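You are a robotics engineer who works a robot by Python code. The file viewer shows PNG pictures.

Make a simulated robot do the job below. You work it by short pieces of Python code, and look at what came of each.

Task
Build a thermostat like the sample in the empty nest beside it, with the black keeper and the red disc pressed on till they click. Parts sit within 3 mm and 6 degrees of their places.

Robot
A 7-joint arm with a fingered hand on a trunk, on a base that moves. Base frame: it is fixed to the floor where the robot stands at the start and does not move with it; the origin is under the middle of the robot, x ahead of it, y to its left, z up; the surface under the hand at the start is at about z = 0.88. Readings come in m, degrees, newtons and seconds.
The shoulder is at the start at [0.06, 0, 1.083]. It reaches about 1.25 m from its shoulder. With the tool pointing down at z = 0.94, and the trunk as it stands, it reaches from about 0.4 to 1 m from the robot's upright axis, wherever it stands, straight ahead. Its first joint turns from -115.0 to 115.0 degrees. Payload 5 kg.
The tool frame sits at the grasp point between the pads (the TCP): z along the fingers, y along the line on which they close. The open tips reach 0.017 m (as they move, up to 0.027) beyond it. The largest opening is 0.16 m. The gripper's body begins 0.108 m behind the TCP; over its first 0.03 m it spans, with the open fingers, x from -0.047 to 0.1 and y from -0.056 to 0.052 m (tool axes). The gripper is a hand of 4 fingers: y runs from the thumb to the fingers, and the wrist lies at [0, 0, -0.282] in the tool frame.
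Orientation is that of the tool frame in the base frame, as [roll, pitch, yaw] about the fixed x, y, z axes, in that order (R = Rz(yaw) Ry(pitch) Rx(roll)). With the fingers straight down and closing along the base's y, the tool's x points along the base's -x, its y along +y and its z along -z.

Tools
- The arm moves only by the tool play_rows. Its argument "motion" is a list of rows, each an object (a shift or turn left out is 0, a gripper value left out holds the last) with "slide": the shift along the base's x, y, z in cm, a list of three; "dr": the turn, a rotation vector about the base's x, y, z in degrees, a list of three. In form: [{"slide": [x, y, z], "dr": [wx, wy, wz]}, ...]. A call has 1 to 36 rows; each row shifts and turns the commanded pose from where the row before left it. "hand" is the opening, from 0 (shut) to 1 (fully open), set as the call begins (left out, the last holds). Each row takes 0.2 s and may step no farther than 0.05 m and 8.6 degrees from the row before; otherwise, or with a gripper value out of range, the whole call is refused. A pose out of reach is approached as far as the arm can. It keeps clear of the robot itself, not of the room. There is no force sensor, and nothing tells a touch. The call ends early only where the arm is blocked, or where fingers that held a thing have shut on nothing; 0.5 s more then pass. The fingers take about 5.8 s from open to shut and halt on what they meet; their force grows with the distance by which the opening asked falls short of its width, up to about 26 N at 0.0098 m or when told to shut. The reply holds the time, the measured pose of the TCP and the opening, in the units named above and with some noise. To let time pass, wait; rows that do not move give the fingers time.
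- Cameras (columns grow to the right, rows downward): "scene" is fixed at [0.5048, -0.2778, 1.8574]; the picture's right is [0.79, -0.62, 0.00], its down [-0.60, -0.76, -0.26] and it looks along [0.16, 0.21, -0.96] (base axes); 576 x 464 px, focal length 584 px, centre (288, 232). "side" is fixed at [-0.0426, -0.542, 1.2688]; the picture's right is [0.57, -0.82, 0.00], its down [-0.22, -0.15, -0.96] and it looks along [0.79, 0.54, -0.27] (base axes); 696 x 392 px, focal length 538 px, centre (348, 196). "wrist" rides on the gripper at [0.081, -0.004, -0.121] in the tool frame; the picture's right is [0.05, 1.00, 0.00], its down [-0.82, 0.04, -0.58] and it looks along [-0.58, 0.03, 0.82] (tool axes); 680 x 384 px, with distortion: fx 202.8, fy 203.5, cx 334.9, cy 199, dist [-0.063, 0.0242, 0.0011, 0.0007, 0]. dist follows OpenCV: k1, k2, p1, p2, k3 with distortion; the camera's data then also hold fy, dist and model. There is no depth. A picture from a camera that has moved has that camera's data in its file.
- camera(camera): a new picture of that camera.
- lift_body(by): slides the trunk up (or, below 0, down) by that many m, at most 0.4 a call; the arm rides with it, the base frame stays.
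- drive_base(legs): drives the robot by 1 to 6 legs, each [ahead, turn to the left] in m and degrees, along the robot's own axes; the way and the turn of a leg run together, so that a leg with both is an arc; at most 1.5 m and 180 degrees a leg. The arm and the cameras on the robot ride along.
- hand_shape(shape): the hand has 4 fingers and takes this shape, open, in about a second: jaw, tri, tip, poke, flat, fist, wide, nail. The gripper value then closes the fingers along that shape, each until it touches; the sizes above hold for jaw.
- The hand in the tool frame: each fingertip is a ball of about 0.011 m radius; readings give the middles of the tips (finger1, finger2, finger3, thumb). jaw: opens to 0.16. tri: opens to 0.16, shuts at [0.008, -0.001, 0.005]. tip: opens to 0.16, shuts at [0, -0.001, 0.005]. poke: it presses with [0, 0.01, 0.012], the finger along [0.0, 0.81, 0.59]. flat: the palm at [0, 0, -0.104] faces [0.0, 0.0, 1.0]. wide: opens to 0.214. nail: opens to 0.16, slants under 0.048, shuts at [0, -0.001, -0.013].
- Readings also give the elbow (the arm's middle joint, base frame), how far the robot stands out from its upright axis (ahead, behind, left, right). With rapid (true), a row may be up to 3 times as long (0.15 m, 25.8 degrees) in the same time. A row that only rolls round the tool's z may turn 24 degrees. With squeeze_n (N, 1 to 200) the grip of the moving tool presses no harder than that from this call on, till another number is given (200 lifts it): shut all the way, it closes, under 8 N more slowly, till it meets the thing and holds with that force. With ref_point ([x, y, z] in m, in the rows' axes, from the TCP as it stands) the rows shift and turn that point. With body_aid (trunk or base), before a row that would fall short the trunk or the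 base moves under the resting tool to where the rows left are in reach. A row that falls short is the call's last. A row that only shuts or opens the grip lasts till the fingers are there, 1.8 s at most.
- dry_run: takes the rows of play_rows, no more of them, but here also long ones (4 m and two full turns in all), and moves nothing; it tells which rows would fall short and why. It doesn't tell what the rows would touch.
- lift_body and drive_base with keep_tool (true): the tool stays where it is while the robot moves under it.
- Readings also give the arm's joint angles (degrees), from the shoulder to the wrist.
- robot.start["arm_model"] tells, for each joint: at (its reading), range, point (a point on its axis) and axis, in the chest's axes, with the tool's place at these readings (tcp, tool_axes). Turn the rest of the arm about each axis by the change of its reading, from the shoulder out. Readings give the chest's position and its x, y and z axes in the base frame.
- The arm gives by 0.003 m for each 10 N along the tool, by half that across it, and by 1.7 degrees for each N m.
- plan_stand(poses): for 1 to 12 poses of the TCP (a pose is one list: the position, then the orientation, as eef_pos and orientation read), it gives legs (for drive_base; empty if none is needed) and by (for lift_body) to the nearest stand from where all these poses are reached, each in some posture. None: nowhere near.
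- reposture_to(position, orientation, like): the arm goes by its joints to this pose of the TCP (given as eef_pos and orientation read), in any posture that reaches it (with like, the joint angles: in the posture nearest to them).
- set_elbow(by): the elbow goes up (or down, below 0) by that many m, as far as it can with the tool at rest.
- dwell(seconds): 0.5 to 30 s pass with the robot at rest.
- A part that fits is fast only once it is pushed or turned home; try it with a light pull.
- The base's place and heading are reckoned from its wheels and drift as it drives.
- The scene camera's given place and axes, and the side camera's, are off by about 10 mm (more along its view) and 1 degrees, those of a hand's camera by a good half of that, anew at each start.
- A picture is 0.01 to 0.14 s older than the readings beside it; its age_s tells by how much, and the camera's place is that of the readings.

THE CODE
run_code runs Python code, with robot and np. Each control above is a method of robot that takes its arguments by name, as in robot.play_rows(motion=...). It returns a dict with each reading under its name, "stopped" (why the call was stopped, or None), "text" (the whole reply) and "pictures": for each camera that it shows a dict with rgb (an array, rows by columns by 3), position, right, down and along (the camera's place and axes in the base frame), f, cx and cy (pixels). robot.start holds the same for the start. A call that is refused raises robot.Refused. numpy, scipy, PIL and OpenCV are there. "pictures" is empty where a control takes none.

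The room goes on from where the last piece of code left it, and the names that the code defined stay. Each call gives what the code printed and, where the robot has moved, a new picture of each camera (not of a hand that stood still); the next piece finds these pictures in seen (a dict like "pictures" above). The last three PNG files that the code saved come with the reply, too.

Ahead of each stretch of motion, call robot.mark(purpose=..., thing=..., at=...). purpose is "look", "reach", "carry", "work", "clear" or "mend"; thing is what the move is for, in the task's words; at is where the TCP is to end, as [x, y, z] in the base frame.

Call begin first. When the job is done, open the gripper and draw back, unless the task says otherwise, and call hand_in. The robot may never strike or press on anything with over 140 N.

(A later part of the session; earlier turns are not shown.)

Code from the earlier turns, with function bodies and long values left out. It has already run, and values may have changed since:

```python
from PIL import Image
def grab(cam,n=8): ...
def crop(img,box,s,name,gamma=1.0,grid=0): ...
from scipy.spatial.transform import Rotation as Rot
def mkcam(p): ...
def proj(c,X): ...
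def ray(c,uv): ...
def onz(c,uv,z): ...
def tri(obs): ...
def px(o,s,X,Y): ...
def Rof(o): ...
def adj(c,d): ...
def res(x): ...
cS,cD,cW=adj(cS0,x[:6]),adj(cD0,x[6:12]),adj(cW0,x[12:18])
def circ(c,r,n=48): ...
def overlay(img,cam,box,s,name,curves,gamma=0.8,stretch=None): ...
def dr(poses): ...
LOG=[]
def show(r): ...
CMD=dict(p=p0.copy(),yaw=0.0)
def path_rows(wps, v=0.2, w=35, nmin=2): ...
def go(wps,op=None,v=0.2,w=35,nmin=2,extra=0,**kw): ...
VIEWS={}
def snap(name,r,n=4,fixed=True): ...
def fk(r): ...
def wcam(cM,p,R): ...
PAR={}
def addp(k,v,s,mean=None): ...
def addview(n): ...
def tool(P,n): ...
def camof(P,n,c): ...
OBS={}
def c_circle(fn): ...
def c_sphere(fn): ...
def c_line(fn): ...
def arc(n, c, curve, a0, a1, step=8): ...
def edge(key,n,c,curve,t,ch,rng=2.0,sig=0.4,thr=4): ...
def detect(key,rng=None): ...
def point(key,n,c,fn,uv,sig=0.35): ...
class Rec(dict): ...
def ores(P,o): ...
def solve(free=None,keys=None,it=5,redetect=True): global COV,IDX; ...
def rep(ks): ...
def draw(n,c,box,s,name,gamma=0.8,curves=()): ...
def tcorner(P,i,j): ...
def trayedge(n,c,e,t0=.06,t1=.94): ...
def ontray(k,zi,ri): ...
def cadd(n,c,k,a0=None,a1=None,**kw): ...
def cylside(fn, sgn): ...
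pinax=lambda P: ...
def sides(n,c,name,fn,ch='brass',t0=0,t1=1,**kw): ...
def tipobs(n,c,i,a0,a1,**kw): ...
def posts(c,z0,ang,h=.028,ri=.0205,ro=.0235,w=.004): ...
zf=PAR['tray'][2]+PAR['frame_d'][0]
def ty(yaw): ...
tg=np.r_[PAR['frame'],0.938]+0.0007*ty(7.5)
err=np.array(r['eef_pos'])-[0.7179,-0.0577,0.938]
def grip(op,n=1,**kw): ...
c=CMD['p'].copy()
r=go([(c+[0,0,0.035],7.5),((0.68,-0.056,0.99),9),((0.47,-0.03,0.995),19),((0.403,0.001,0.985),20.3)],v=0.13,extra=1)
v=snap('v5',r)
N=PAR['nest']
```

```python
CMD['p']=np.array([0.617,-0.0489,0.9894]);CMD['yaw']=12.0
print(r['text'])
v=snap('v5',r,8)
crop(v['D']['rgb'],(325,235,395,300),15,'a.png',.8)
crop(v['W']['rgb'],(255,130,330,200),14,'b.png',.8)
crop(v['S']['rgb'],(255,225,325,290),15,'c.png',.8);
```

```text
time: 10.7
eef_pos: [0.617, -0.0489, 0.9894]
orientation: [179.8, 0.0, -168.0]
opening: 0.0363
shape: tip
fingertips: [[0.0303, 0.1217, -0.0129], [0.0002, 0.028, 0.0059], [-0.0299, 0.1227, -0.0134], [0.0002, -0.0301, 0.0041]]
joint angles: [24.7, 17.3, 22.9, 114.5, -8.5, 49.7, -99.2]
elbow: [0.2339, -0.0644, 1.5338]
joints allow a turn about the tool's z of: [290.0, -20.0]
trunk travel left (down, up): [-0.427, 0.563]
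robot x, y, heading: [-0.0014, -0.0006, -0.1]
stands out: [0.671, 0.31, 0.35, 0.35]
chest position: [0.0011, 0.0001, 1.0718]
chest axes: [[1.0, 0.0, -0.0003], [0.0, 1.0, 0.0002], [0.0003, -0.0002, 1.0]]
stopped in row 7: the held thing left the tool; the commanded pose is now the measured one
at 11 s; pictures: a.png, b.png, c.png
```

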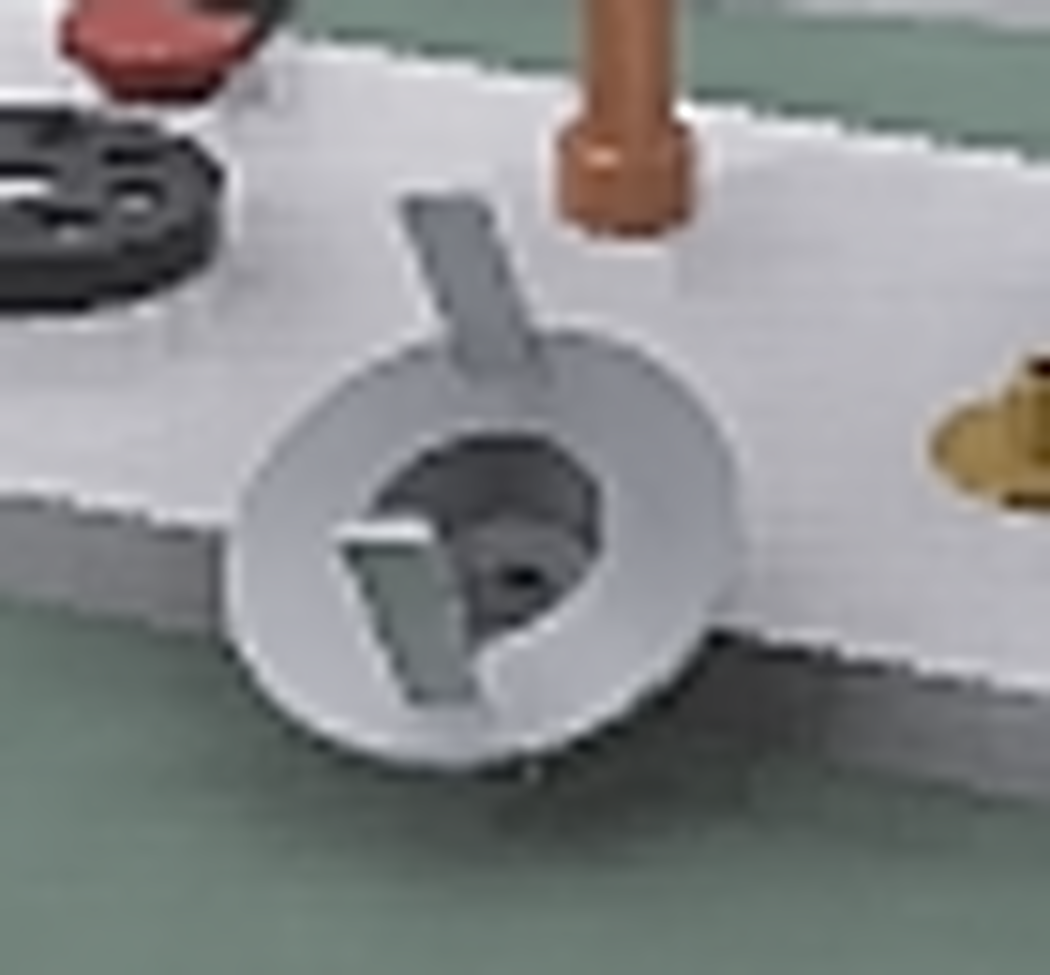

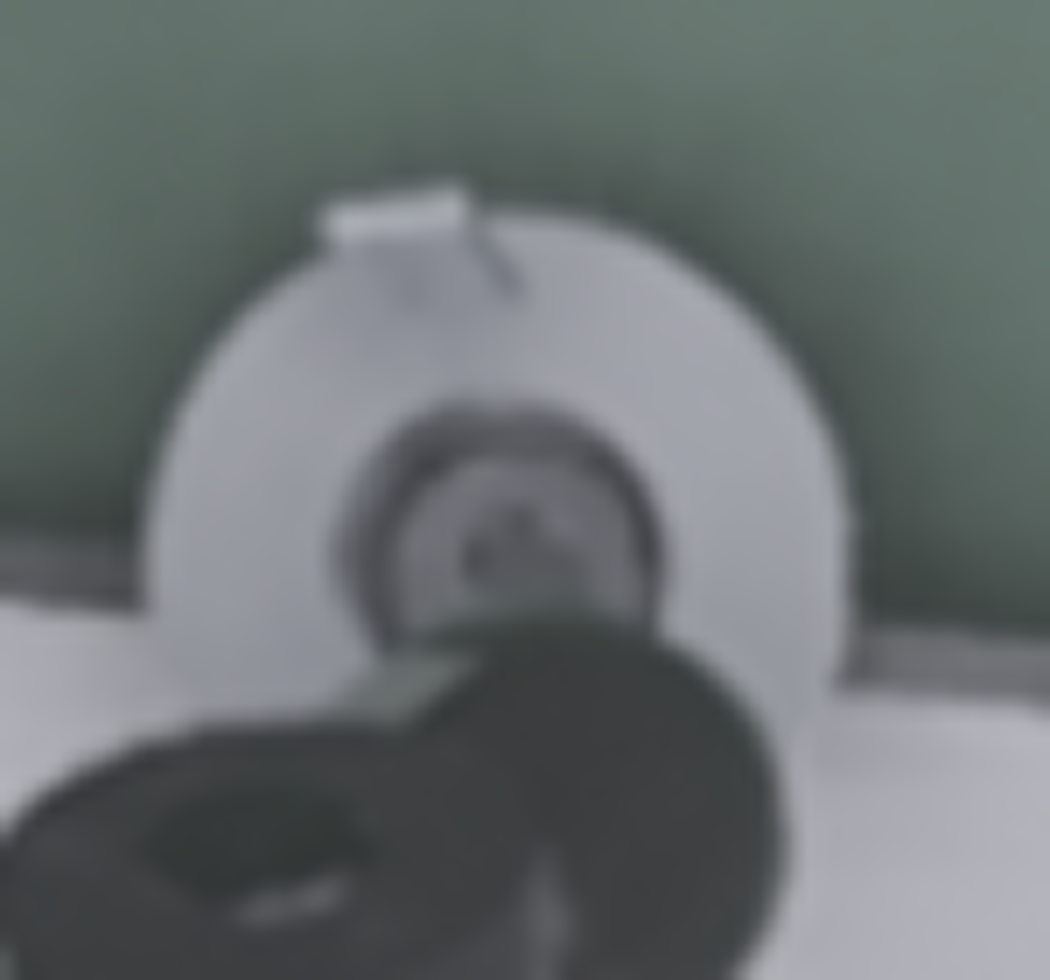

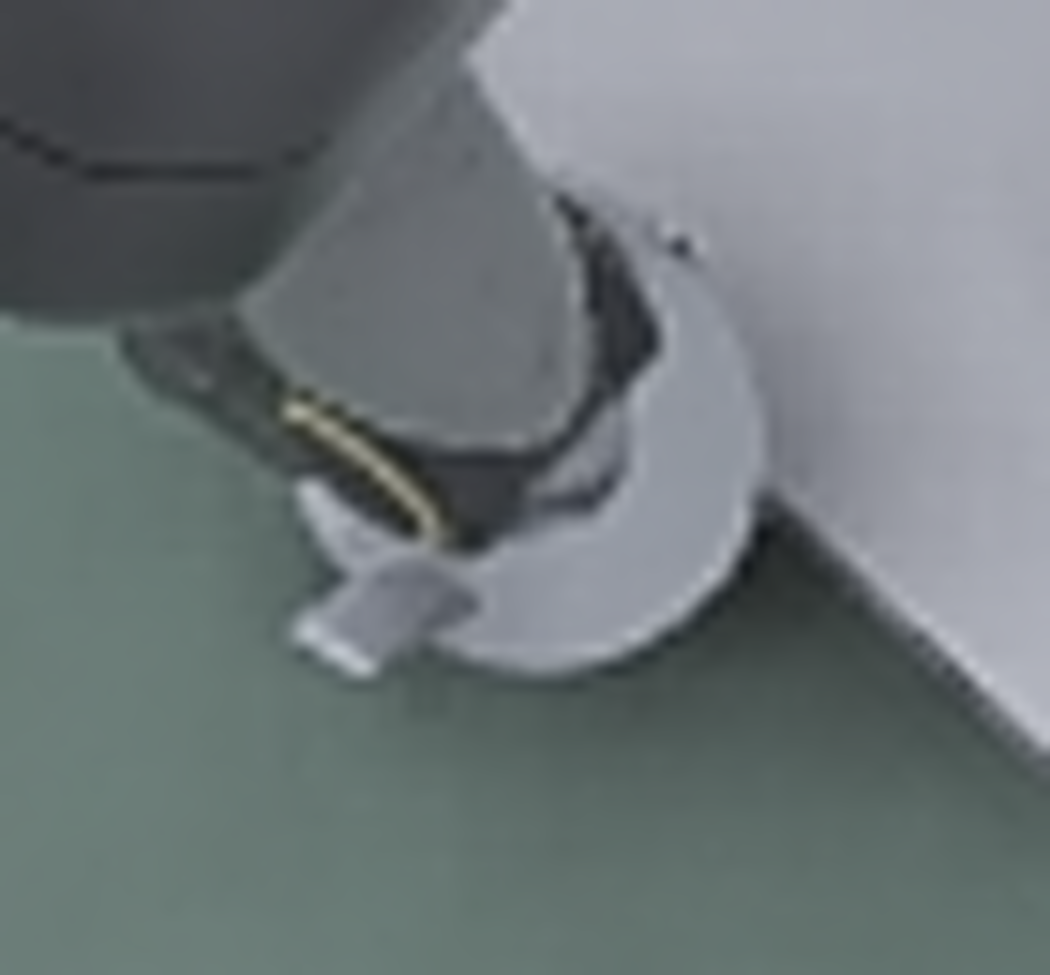

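```python
a=overlay(VIEWS['v3']['W']['rgb'],cS,(275,135,395,220),9,'a.png',[],0.8,(10,170))
b=overlay(VIEWS['v4']['W']['rgb'],cS,(275,138,395,223),9,'b.png',[],0.8,(10,170))
a=crop(VIEWS['v3']['D']['rgb'],(315,170,420,275),6,'c.png',.7);b=crop(VIEWS['v4']['D']['rgb'],(315,170,420,275),6,'c.png',.7)
Image.fromarray(np.hstack([a,b])).save('c.png')
print(VIEWS['v4']['r']['text'])
```

```text
time: 8.8
eef_pos: [0.7185, -0.0583, 0.9392]
orientation: [-180.0, -0.4, -172.4]
opening: 0.0415
shape: tip
fingertips: [[0.0303, 0.1082, -0.0014], [0.0, 0.0303, 0.006], [-0.0297, 0.1087, -0.0024], [-0.0002, -0.0329, 0.0041]]
joint angles: [19.8, 30.8, 19.6, 100.9, -12.8, 50.8, -92.1]
elbow: [0.3386, -0.084, 1.4801]
joints allow a turn about the tool's z of: [290.0, -50.0]
trunk travel left (down, up): [-0.427, 0.563]
robot x, y, heading: [-0.0015, -0.0006, -0.1]
stands out: [0.777, 0.31, 0.35, 0.35]
chest position: [0.0009, 0.0003, 1.0718]
chest axes: [[1.0, 0.0, -0.0001], [0.0, 1.0, 0.0], [0.0001, 0.0, 1.0]]
at 11 s; pictures: a.png, b.png, c.png
```

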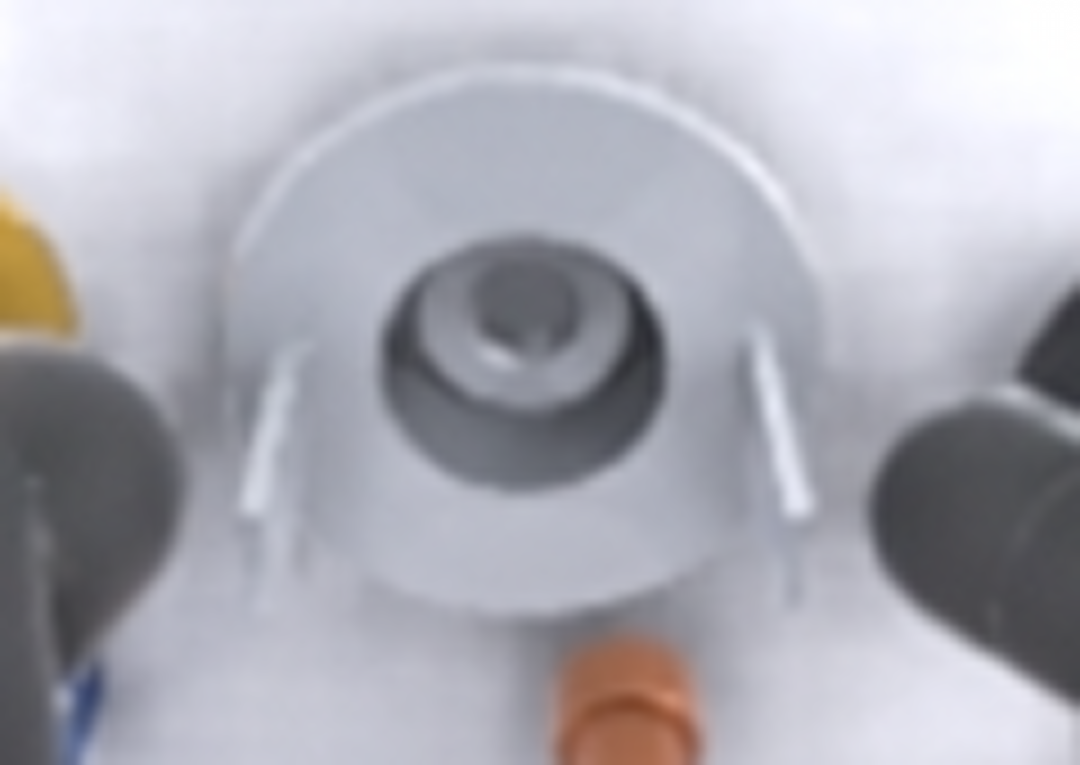

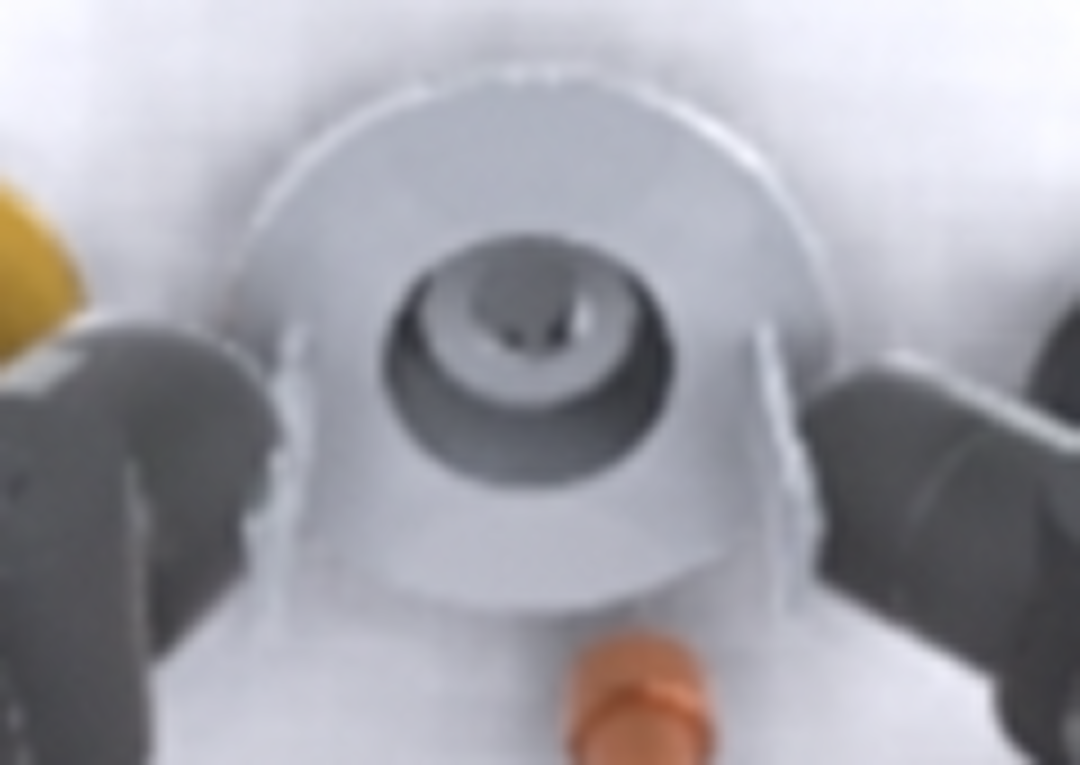

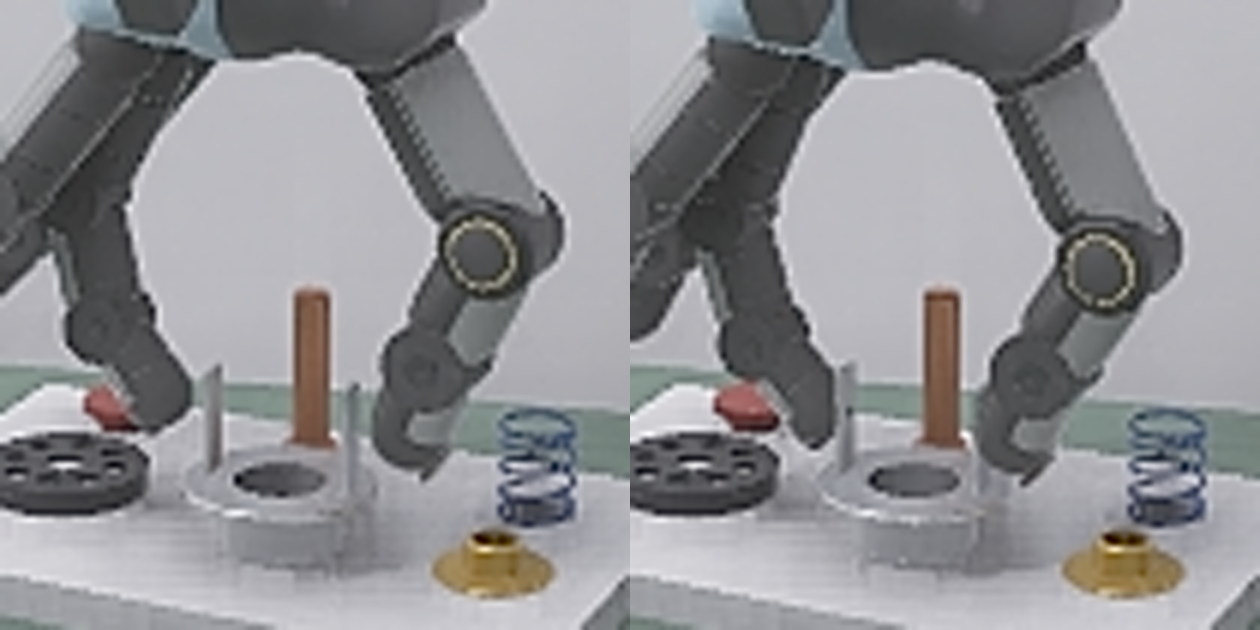

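```python
addview('v5')
for k in ['keepT','keepB','redT','redB','pinT','pinB']: cadd('v5','W',k,rng=3)
sides('v5','W','pinS',pinax);trayedge('v5','W','F',.4,.94);trayedge('v5','W','R',.06,.3);cadd('v5','D','pinB');cadd('v5','D','valveF',-120,120)
addp('fr2',[0.645,-0.09,0.907,0,0,0],[.02,.02,.02,.3,.3,.5]);addp('post',[.0218,.031],[.001,.002])
X,_=tri([(camof(PAR,'v5','D'),px((325,235),15,485,541)),(camof(PAR,'v5','W'),px((255,130),14,500,560))]);print(X);PAR['fr2'][:3]=X
Rb=(Rot.from_rotvec(-np.radians(30)*ty(7.5))*Rot.from_euler('z',25,degrees=True)).as_matrix()
def frR(P): return Rot.from_rotvec(P['fr2'][3:]).as_matrix()@Rb
def c_circ3(fn): # fn(P)->(centre,R,r)
    def f(P,t,cam):
        c,R,r=fn(P); return c+np.stack([r*np.cos(t),r*np.sin(t),0*t],1)@R.T,c
    return f
ptop=lambda s:(lambda P:P['fr2'][:3]+frR(P)@[s*P['post'][0],0,P['post'][1]])
point('f2a','v5','D',ptop(-1),px((325,235),15,386,532),.4);point('f2b','v5','D',ptop(1),px((325,235),15,444,188),.6)
point('f2c','v5','W',ptop(-1),px((255,130),14,396,216),.4);point('f2d','v5','S',ptop(-1),px((255,225),15,335,648),.4)
point('f2e','v5','D',lambda P:P['fr2'][:3],px((325,235),15,485,541),1.5);point('f2f','v5','W',lambda P:P['fr2'][:3],px((255,130),14,500,560),1.5)
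solve(['fr2','post','pose_v5'],it=6)
cf=c_circ3(lambda P:(P['fr2'][:3],frR(P),P['frame_d'][2]));chh=c_circ3(lambda P:(P['fr2'][:3],frR(P),P['frame_d'][1]))
T=lambda a,b,s=10:np.radians(np.arange(a,b+.1,s))
edge('f2Df','v5','D',cf,T(90,250),'light');edge('f2Df2','v5','D',cf,T(-80,70),'dark');edge('f2Dh','v5','D',chh,T(-150,70),'dark')
edge('f2Wf','v5','W',cf,T(90,260),'light');edge('f2Wh','v5','W',chh,T(70,190),'dark');edge('f2Sf','v5','S',cf,T(200,280),'light')
solve(it=7);rep(['fr2','post','frame_d','pose_v5','tray','pin','keep','red','valve','W','nest','tipr'])
R=frR(PAR);print(R,np.degrees(np.arccos(R[2,2])),np.degrees(np.arctan2(R[1,2],R[0,2])))
c=PAR['fr2'][:3]
bot=circ([0,0,-.0208],.018)@R.T+c;print(bot[:,2].min())
draw('v5','D',(325,235,395,300),13,'a.png',curves=[bot]);draw('v5','W',(225,130,415,285),6,'b.png');
```

```text
[ 0.6504 -0.0923  0.9057]
fr2 [650.56 -92.11 906.04  53.25 -37.45 -55.54] +- [ 0.49  0.49  0.67 17.17 11.49 13.58]
post [22.13 32.19] +- [0.47 0.71]
frame_d [20.71 13.7  29.06] +- [0.27 0.07 0.13]
pose_v5 [-0.26 -0.23  0.77 -0.12 -0.09  0.12] +- [0.31 0.28 0.31 0.89 0.93 0.87]
tray [736.71 -40.63 892.48 128.55  74.62 115.42] +- [7.02 1.01 0.62 2.58 7.08 0.22]
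pin [770.44 -36.45] +- [0.49 0.42]
keep [720.83  22.39] +- [0.43 0.44]
red [775.52  38.18] +- [0.51 0.44]
valve [ 732.98 -121.77] +- [0.52 0.47]
W [-1.31  1.36 -7.82  0.48 -6.17 -7.51] +- [0.46 0.37 0.52 1.62 1.35 1.7 ]
nest [403.43   1.04 913.64  37.89  19.79] +- [0.58 0.91 0.82 0.17 0.16]
tipr [10.19 12.15] +- [0.3  0.36]
[[ 0.7815 -0.3263 -0.5318]
 [ 0.3358  0.9383 -0.0822]
 [ 0.5259 -0.1144  0.8428]] 32.5583089386841 -171.21006126126377
0.8788335223944284
at 11 s; pictures: a.png, b.png
```

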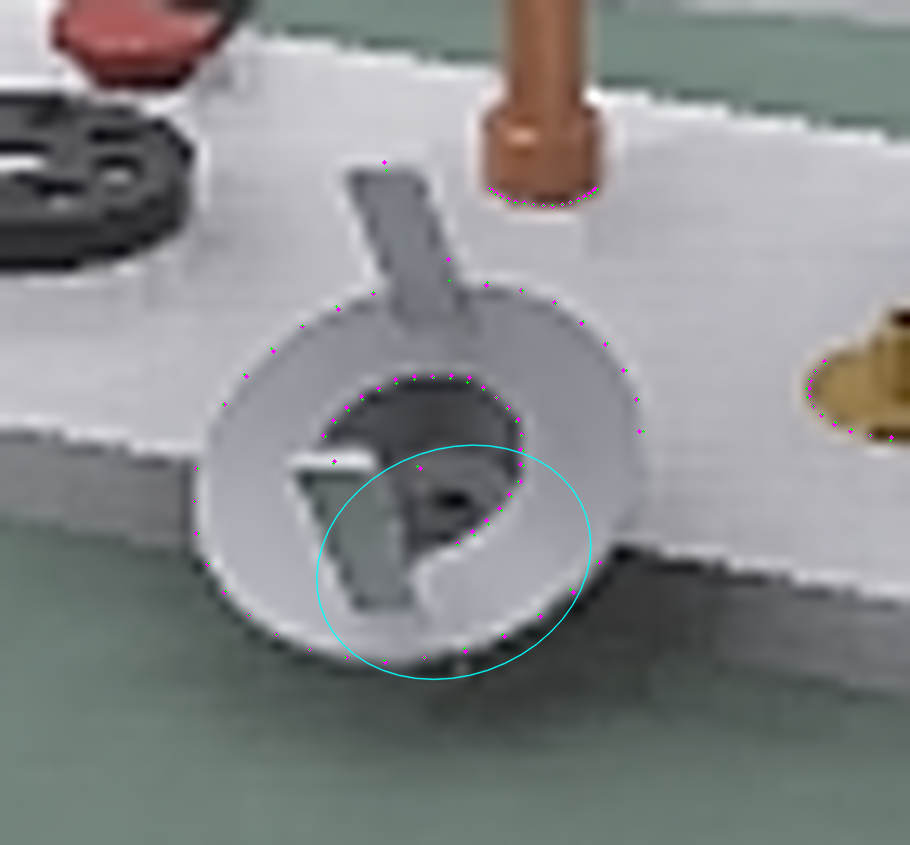

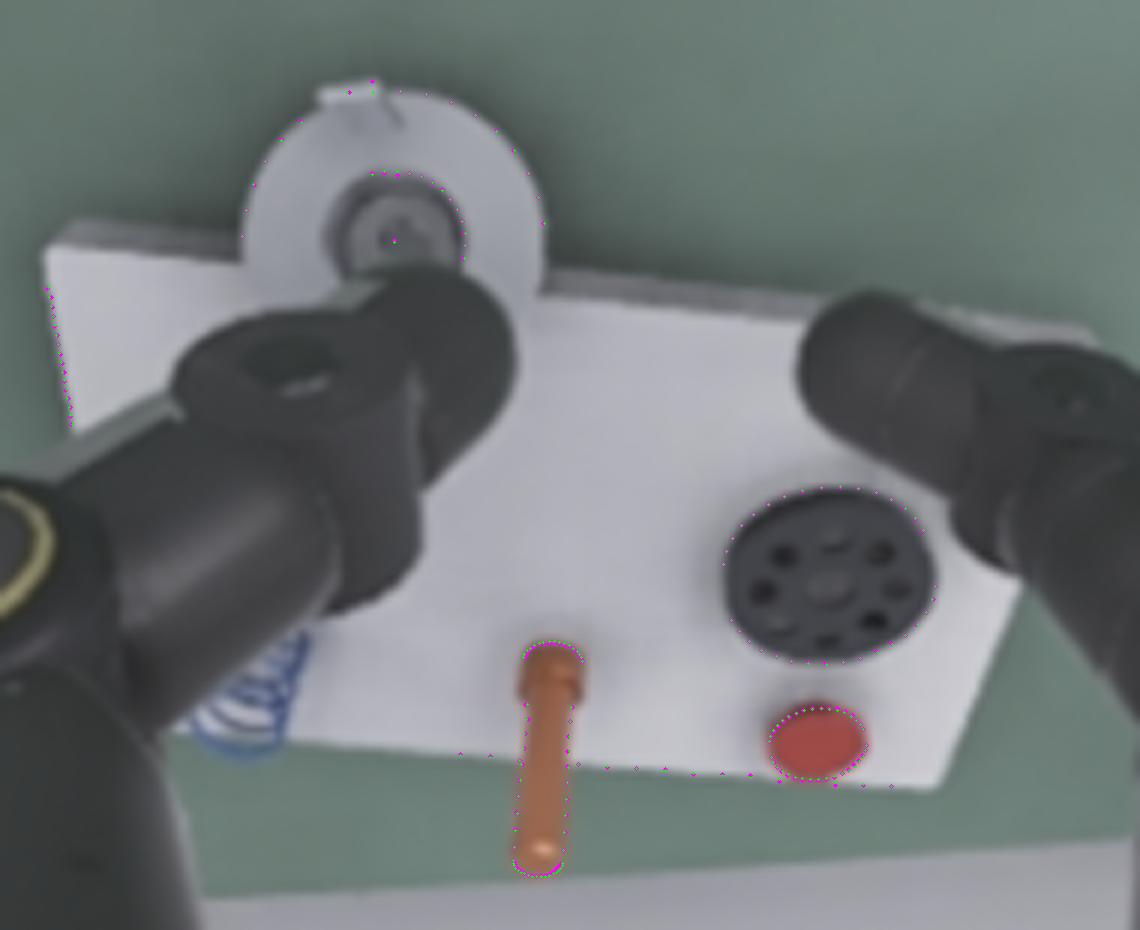

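```python
def Ry_(yaw): return Rof([180,0,180+yaw])
CMD['R']=Rof([179.9,0,-168.0]); CMD['p']=np.array([0.6168,-0.0491,0.990])
def asR(a): return Ry_(a) if np.ndim(a)==0 else np.array(a)
def path_rows(wps,v=0.12,w=35,nmin=2,slow_end=0):
    Ra=CMD['R']
    Q=np.array([np.r_[CMD['p'],0,0,0]]+[np.r_[p,Rot.from_matrix(asR(y)@Ra.T).as_rotvec(degrees=True)] for p,y in wps])
    T=np.r_[0,np.cumsum([max(np.linalg.norm(b[:3]-a[:3])/v,np.linalg.norm(b[3:]-a[3:])/w,1e-6) for a,b in zip(Q[:-1],Q[1:])])]
    n=max(nmin,int(np.ceil(T[-1]/0.2))+(3 if T[-1]>0.5 else 1))
    sp=np.minimum(1,np.minimum((np.arange(n)+1)/3.5,(n-np.arange(n)-0.5)/3.5)); s=np.r_[0,np.cumsum(sp)]/sp.sum()*T[-1]
    Pp=np.stack([np.interp(s,T,Q[:,i]) for i in range(6)],1)
    if len(wps)>1: Pp[1:-1]=0.2*Pp[:-2]+0.6*Pp[1:-1]+0.2*Pp[2:]
    rows=[]
    for a,b in zip(Pp[:-1],Pp[1:]):
        d=(Rot.from_rotvec(b[3:],degrees=True)*Rot.from_rotvec(a[3:],degrees=True).inv()).as_rotvec(degrees=True)
        rows.append(dict(slide=[float(e) for e in (b-a)[:3]*100],dr=[float(e) for e in d]))
    return rows
def show(r):
    LOG.append(r)
    print('t',r['time'],'stop',r['stopped'],'pos',r['eef_pos'],'ori',r['orientation'],'open',r['opening'],'tips',r['fingertips'],'cmd',np.round(CMD['p'],4),'fk',fk(r)[0])
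def go(wps,op=None,v=0.12,w=35,nmin=2,extra=0,**kw):
    rows=path_rows(wps,v,w,nmin)+[dict(slide=[0,0,0])]*extra
    if op is not None: kw['hand']=float(op/0.16)
    r=robot.play_rows(motion=rows,**kw)
    if r['stopped']: CMD['p']=np.array(r['eef_pos']);CMD['R']=Rof(r['orientation'])
    else: CMD['p']=np.array(wps[-1][0],float);CMD['R']=asR(wps[-1][1])
    show(r); return r
def dry(wps,**kw): print(robot.dry_run(motion=path_rows(wps,**kw))['text'])
tilt=np.radians(32);ax=np.array([-np.sin(tilt)*np.cos(np.radians(8)),-np.sin(tilt)*np.sin(np.radians(8)),np.cos(tilt)])
yt=ty(8);Rg=np.stack([np.cross(yt,-ax),yt,-ax],1)
tg=PAR['fr2'][:3]+0.0033*ax+0.0009*yt
wps=[(tg+0.05*ax+[0,0,0.006],Rg),(tg+0.003*ax,Rg)]
dry(wps)
robot.mark(purpose='mend',thing='grey frame of the thermostat',at=[float(a) for a in tg])
r=go(wps,op=0.072,v=0.07,w=28)
v=snap('v6',r);addview('v6');print(tg)
c=PAR['fr2'][:3];R=frR(PAR)
cvs=[circ([0,0,0],.029)@R.T+c,circ([0,0,0],.0137)@R.T+c]+list(v['p']+v['tips']@Rof(v['o']).T)
draw('v6','W',(225,110,465,310),5,'a.png',curves=cvs);draw('v6','D',(280,190,420,310),7,'b.png',curves=cvs);
```

```text
would fall short: row 7, 8, 9, 10 (row 7: the arm would meet the robot's body; short by 0.014 m and 1.0 degrees; another posture of the arm reaches the last pose; with body_aid the robot looks for a place from which the rows are in reach)
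fingertips at the last pose, as now bent (base frame): [[0.596, 0.028, 0.909], [0.646, -0.063, 0.907], [0.647, 0.035, 0.941], [0.653, -0.121, 0.908]]
t 14.1 stop None pos [0.6207, -0.0898, 0.9569] ori [-179.9, 29.4, -171.8] open 0.0713 tips [[0.0307, 0.1257, -0.0151], [-0.0002, 0.0457, 0.0058], [-0.0291, 0.1244, -0.0154], [-0.0004, -0.0483, 0.0037]] cmd [ 0.6471 -0.0917  0.9114] fk [ 0.6213 -0.0895  0.9572]
[ 0.6487 -0.0915  0.9088]
at 14 s; pictures: scene, wrist, side, a.png, b.png
```

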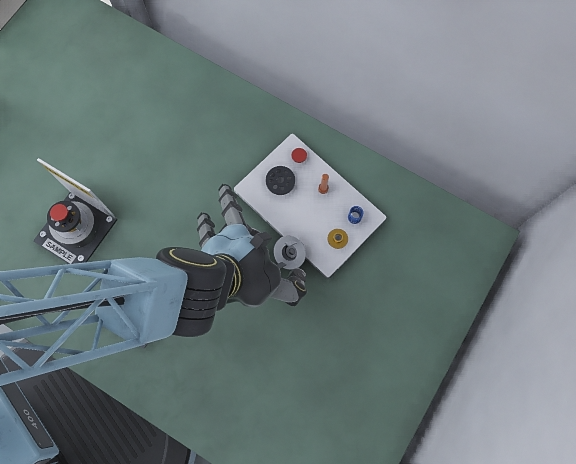

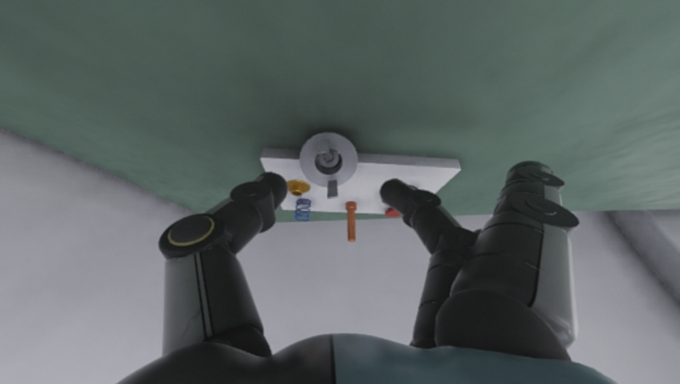

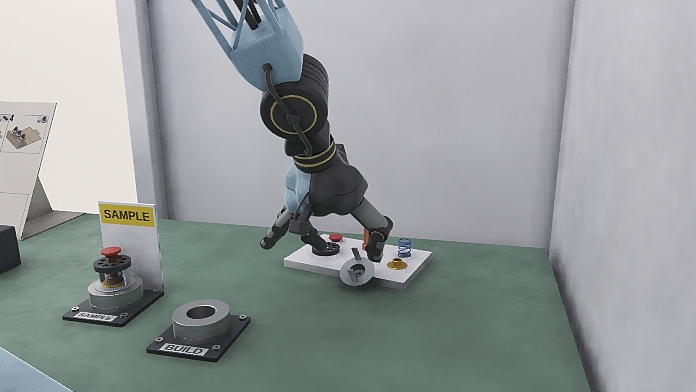

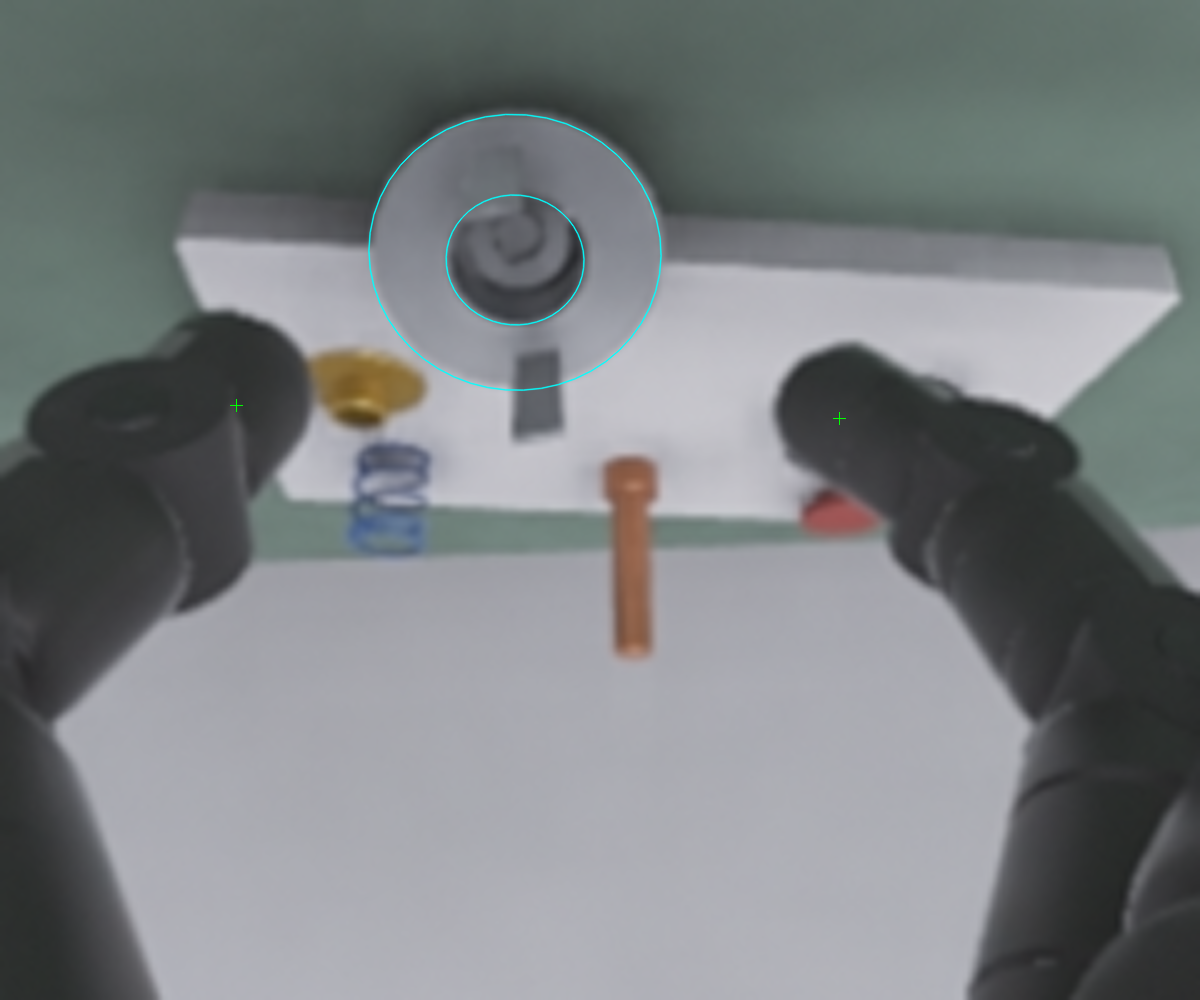

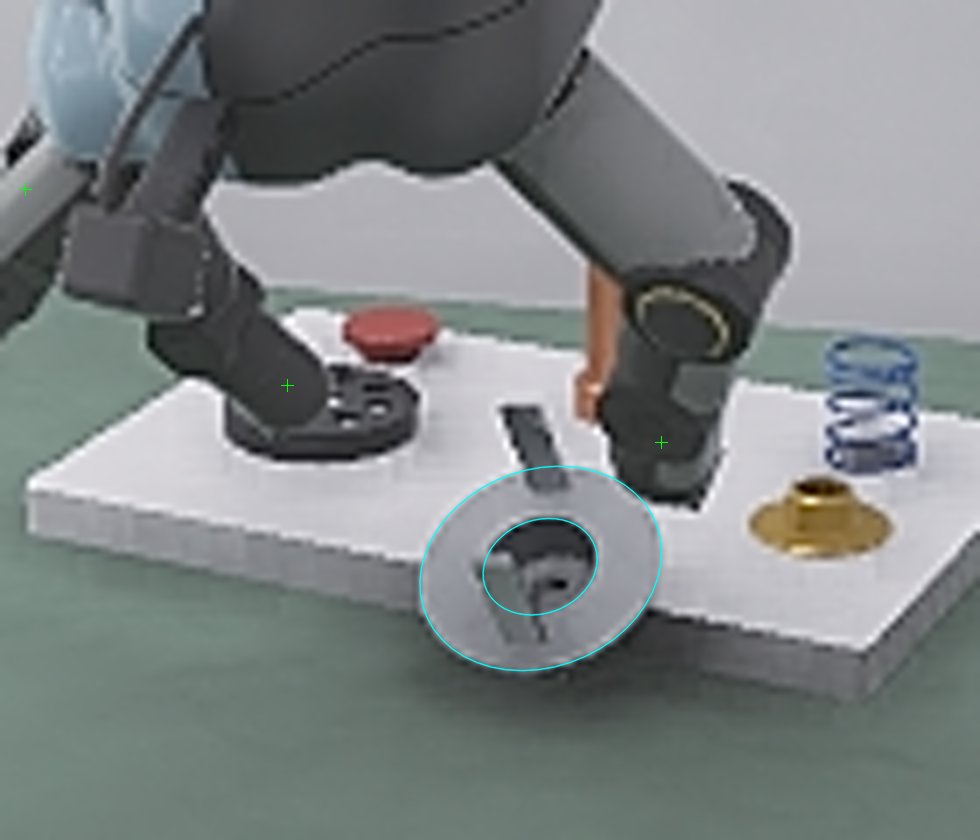

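```python
print(r['text'])
for k in ['pinT','pinB']: cadd('v6','W',k,rng=3)
sides('v6','W','pinS',pinax);trayedge('v6','W','F',.25,.7);trayedge('v6','W','N',.55,.94);trayedge('v5','W','N',.5,.7);cadd('v6','W','valveF',-60,60)
edge('f2Wf6','v6','W',cf,T(100,250),'light');edge('f2Wf6b','v6','W',cf,T(-90,70),'dark');edge('f2Wh6','v6','W',chh,T(-110,100),'dark');edge('f2Sf6','v6','S',cf,T(-90,40),'dark');edge('f2Sh6','v6','S',chh,T(-160,-40),'dark')
tipobs('v6','W',1,120,240);tipobs('v6','W',3,-80,30);tipobs('v3','W',1,120,240);tipobs('v3','W',3,-50,30);tipobs('v5','W',1,120,240);tipobs('v5','W',3,-40,30)
solve(it=7);rep(['fr2','post','frame_d','pose_v6','tray','pin','keep','red','valve','W','nest','tipr'])
CMD['p'],CMD['R']=tool(PAR,'v6')
def Rtilt(t,yaw=8):
    t=np.radians(t);a=np.array([-np.sin(t)*np.cos(np.radians(yaw)),-np.sin(t)*np.sin(np.radians(yaw)),np.cos(t)]);y=ty(yaw);return np.stack([np.cross(y,-a),y,-a],1)
for t_ in (32,29.4,25,20,15):
    print(t_);dry([(tg,Rtilt(t_))],v=0.05)
```

```text
time: 14.1
eef_pos: [0.6207, -0.0898, 0.9569]
orientation: [-179.9, 29.4, -171.8]
opening: 0.0713
shape: tip
fingertips: [[0.0307, 0.1257, -0.0151], [-0.0002, 0.0457, 0.0058], [-0.0291, 0.1244, -0.0154], [-0.0004, -0.0483, 0.0037]]
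joint angles: [28.7, 11.2, 15.3, 134.0, 46.4, 11.1, -156.7]
elbow: [0.1856, -0.0558, 1.5546]
out of reach, approached as far as the arm can: row 8 (row 8: the arm would meet the robot's body; short by 0.01 m and 2.0 degrees)
joints allow a turn about the tool's z of: [350.0, 0.0]
trunk travel left (down, up): [-0.427, 0.563]
robot x, y, heading: [-0.0015, -0.0006, -0.1]
stands out: [0.65, 0.31, 0.35, 0.35]
chest position: [0.001, 0.0006, 1.072]
chest axes: [[1.0, 0.0, -0.0002], [0.0, 1.0, -0.0003], [0.0002, 0.0003, 1.0]]
fr2 [651.21 -91.57 905.88  49.19 -37.22 -51.48] +- [ 0.43  0.42  0.5  14.86  9.05 13.03]
post [22.18 32.1 ] +- [0.41 0.7 ]
frame_d [20.55 13.71 29.08] +- [0.26 0.06 0.09]
pose_v6 [-0.12 -0.46  0.4  -0.65 -0.1   0.36] +- [0.37 0.26 0.33 0.93 0.91 0.86]
tray [736.57 -40.1  892.63 130.18  75.18 115.39] +- [0.43 0.41 0.49 2.46 0.19 0.2 ]
pin [771.04 -35.72] +- [0.45 0.38]
keep [721.2   22.99] +- [0.4  0.39]
red [775.85  38.88] +- [0.47 0.41]
valve [ 733.68 -121.19] +- [0.48 0.42]
W [-1.06  1.95 -7.64  0.09 -7.01 -6.  ] +- [0.4  0.3  0.44 1.46 1.27 1.56]
nest [403.81   1.03 913.4   37.9   19.8 ] +- [0.54 0.81 0.69 0.17 0.16]
tipr [ 9.87 12.27] +- [0.25 0.3 ]
32
would fall short: row 4, 5, 6, 7 (row 4: the arm would meet the robot's body; short by 0.01 m and 0.0 degrees; another posture of the arm reaches the last pose; with body_aid the robot looks for a place from which the rows are in reach)
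fingertips at the last pose, as now bent (base frame): [[0.599, 0.027, 0.907], [0.646, -0.046, 0.905], [0.649, 0.034, 0.939], [0.658, -0.14, 0.906]]
29.4
would fall short: row 6 (row 6: the arm would meet the robot's body; short by 0.01 m and 0.0 degrees; another posture of the arm reaches the last pose; with body_aid the robot looks for a place from which the rows are in reach)
fingertips at the last pose, as now bent (base frame): [[0.599, 0.027, 0.908], [0.646, -0.046, 0.905], [0.65, 0.034, 0.938], [0.658, -0.14, 0.906]]
25
every row is in reach
fingertips at the last pose, as now bent (base frame): [[0.599, 0.027, 0.911], [0.645, -0.046, 0.904], [0.652, 0.034, 0.936], [0.658, -0.14, 0.906]]
20
every row is in reach
fingertips at the last pose, as now bent (base frame): [[0.599, 0.027, 0.914], [0.645, -0.047, 0.904], [0.655, 0.035, 0.934], [0.658, -0.14, 0.906]]
15
every row is in reach
fingertips at the last pose, as now bent (base frame): [[0.599, 0.027, 0.917], [0.645, -0.047, 0.904], [0.657, 0.035, 0.932], [0.657, -0.14, 0.906]]
at 14 s; pictures: scene, wrist, side
```

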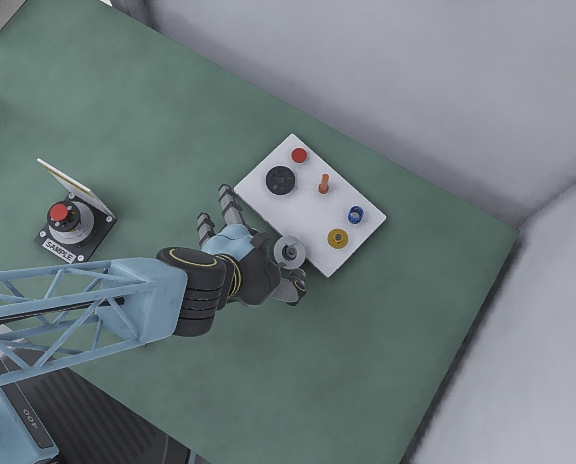

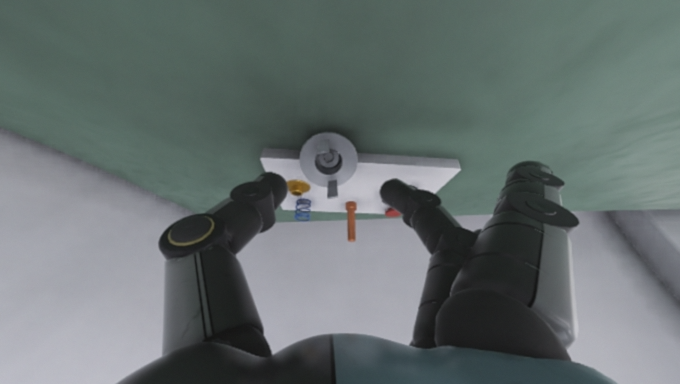

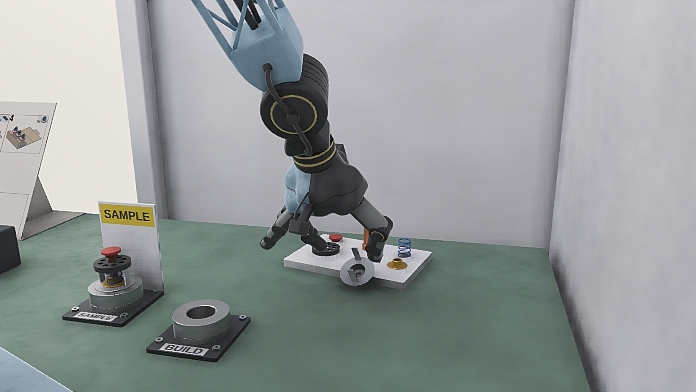

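```python
def go(wps,op=None,v=0.12,w=35,nmin=2,extra=0,check=True,**kw):
    rows=path_rows(wps,v,w,nmin)+[dict(slide=[0,0,0])]*extra
    if check:
        d=robot.dry_run(motion=rows)['text']
        if 'every row is in reach' not in d: raise RuntimeError(d)
    if op is not None: kw['hand']=float(op/0.16)
    r=robot.play_rows(motion=rows,**kw)
    if r['stopped'] or 'out of reach' in r['text']:
        CMD['p']=np.array(r['eef_pos']);CMD['R']=Rof(r['orientation']);print(r['text'])
    else: CMD['p']=np.array(wps[-1][0],float);CMD['R']=asR(wps[-1][1])
    show(r); return r
ax=frR(PAR)[:,2];Rg=Rtilt(24)
PIN=np.array([0,-0.0009,0.0049])   # middle of the pinch in the tool frame
g=PAR['fr2'][:3]-0.0017*ax
tg=g-Rg@PIN;print(tg)
r=go([(tg+0.001*ax,Rg)],v=0.05)
v=snap('v7',r);addview('v7')
for k in ['pinT']: cadd('v7','W',k,rng=3)
sides('v7','W','pinS',pinax,t0=.6);trayedge('v7','W','N',.7,.94)
edge('f2Wf7','v7','W',cf,T(100,250),'light',rng=3);edge('f2Wf7b','v7','W',cf,T(-70,50),'dark',rng=3);edge('f2Wh7','v7','W',chh,T(-110,100),'dark',rng=3)
solve(it=7);rep(['fr2','pose_v7','W'])
p,R=tool(PAR,'v7');g=PAR['fr2'][:3]-0.0017*frR(PAR)[:,2];print('grip point in tool',R.T@(g-p),'err base',g-p-R@PIN,r['joint angles'])
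cvs=list(p+v['tips']@R.T)+[np.array([g-.029*ty(8),g+.029*ty(8)])]
draw('v7','W',(205,110,505,310),4,'a.png',curves=cvs);draw('v7','D',(280,200,420,320),7,'b.png',curves=cvs);
```

```text
[ 0.65   -0.0908  0.9089]
t 16.2 stop None pos [0.6515, -0.0923, 0.9106] ori [179.9, 24.3, -171.7] open 0.0713 tips [[0.0307, 0.1257, -0.0151], [-0.0002, 0.0457, 0.0058], [-0.0291, 0.1244, -0.0154], [-0.0004, -0.0483, 0.0037]] cmd [ 0.6495 -0.0909  0.9098] fk [ 0.6528 -0.092   0.9116]
fr2 [651.36 -91.76 905.7   50.49 -37.42 -51.84] +- [ 0.42  0.4   0.44 13.44  7.94 12.86]
pose_v7 [-0.12  0.51  0.06 -0.54  0.06  0.24] +- [0.32 0.24 0.28 0.92 0.93 0.82]
W [-1.07  1.98 -7.66  0.09 -6.95 -5.46] +- [0.4  0.3  0.43 1.39 1.25 1.52]
grip point in tool [0.0018 0.     0.0062] err base [-0.0012  0.0008 -0.0019] [17.0, 18.8, 4.7, 128.2, 35.0, 12.3, -144.0]
at 16 s; pictures: scene, wrist, side, a.png, b.png
```

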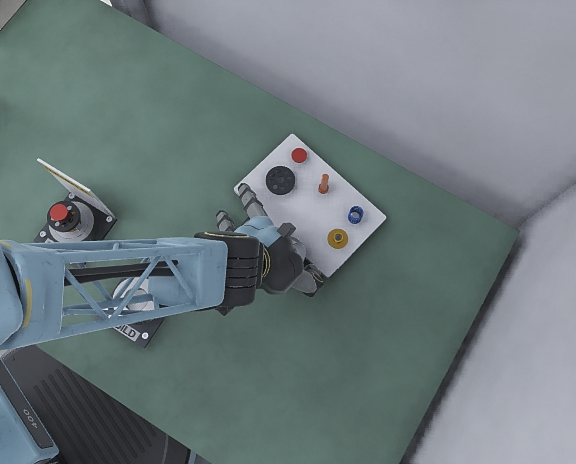

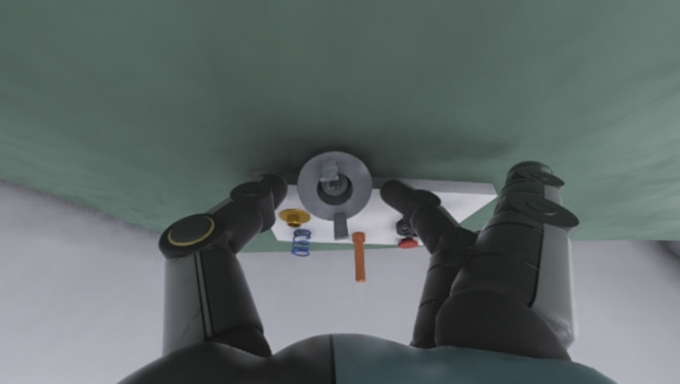

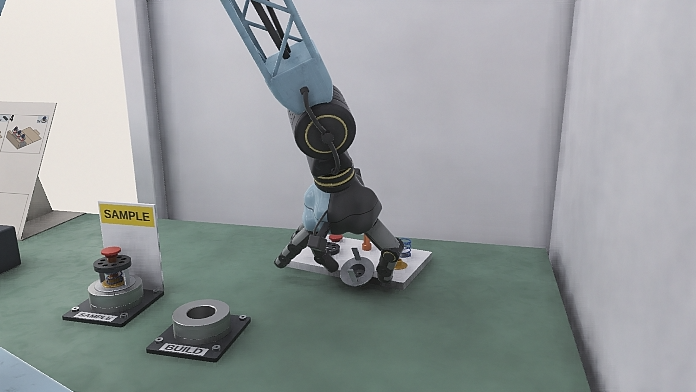

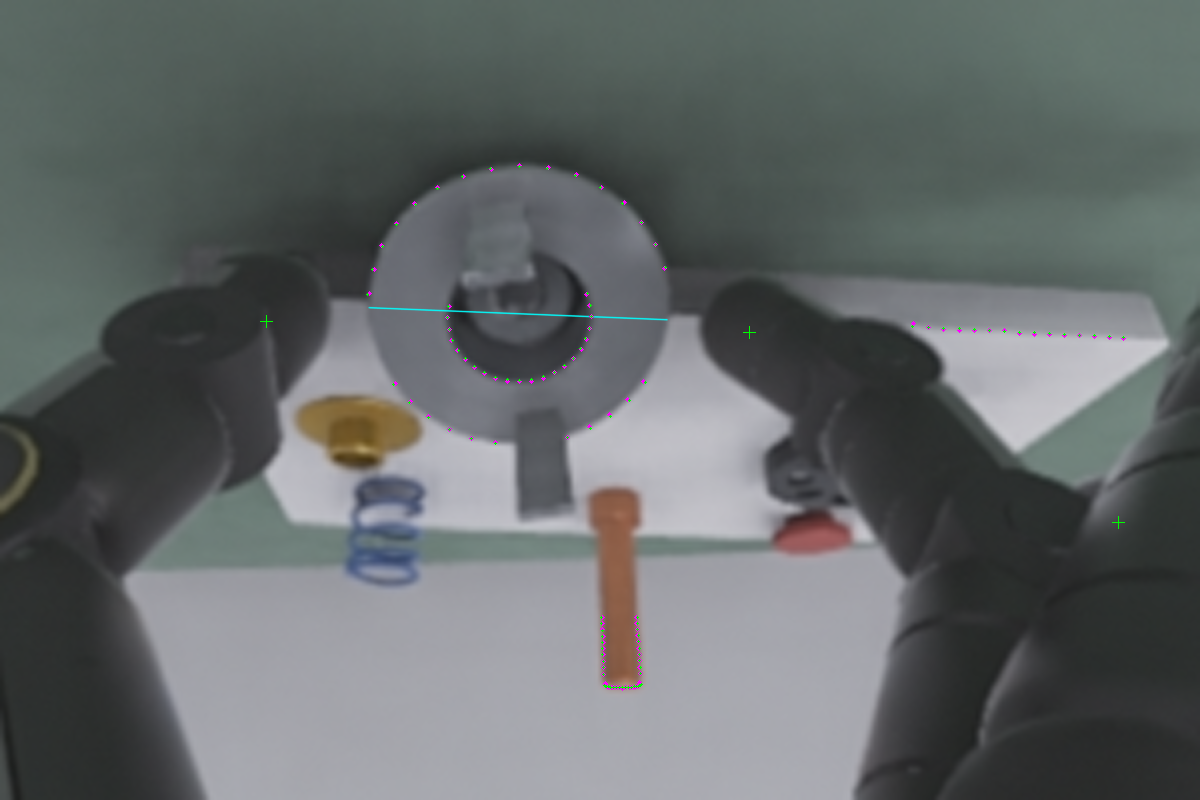

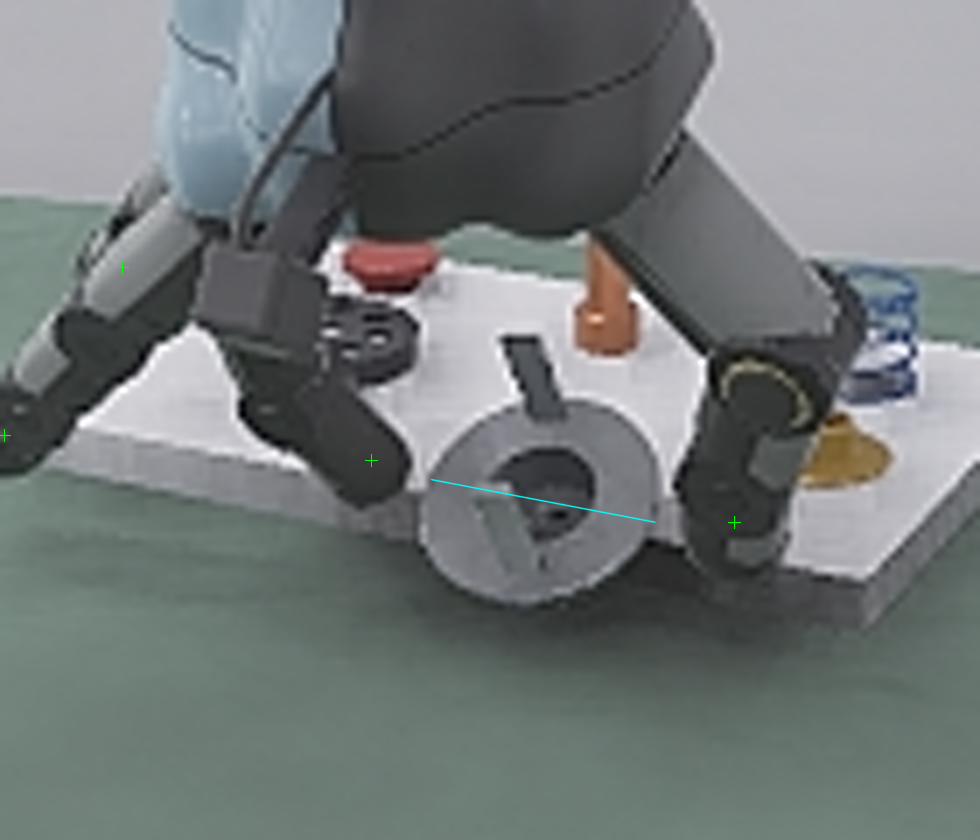

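```python
CMD['p']=p.copy()
r=go([(p+[-0.0012,0.0008,-0.0019],Rg)],v=0.05)
print('want',CMD['p'],'got',r['eef_pos'])
r=grip(0.0,squeeze_n=6)
v=snap('v8',r);addview('v8')
p=v['p'];R=Rof(v['o']);c=PAR['fr2'][:3];Rf=frR(PAR)
cvs=list(p+v['tips']@R.T)+[circ([0,0,0],.029)@Rf.T+c,circ([0,0,0],.0137)@Rf.T+c]
draw('v8','W',(245,120,425,270),6,'a.png',curves=cvs);draw('v8','D',(280,200,420,320),7,'b.png',curves=cvs);
```

```text
t 16.9 stop None pos [0.6482, -0.0906, 0.9109] ori [179.9, 24.3, -171.7] open 0.0713 tips [[0.0307, 0.1257, -0.0151], [-0.0002, 0.0457, 0.0058], [-0.0291, 0.1244, -0.0154], [-0.0004, -0.0483, 0.0037]] cmd [ 0.6502 -0.091   0.9088] fk [ 0.6497 -0.0917  0.9095]
want [ 0.6502 -0.091   0.9088] got [0.6482, -0.0906, 0.9109]
t 18.6 stop None pos [0.6484, -0.0908, 0.9108] ori [179.9, 24.3, -171.7] open 0.0516 tips [[0.03, 0.1082, -0.0027], [0.0002, 0.0372, 0.0068], [-0.0303, 0.1086, -0.0028], [-0.0005, -0.0392, 0.0044]] cmd [ 0.6502 -0.091   0.9088] fk [ 0.6497 -0.0918  0.9094]
at 19 s; pictures: scene, wrist, side, a.png, b.png
```

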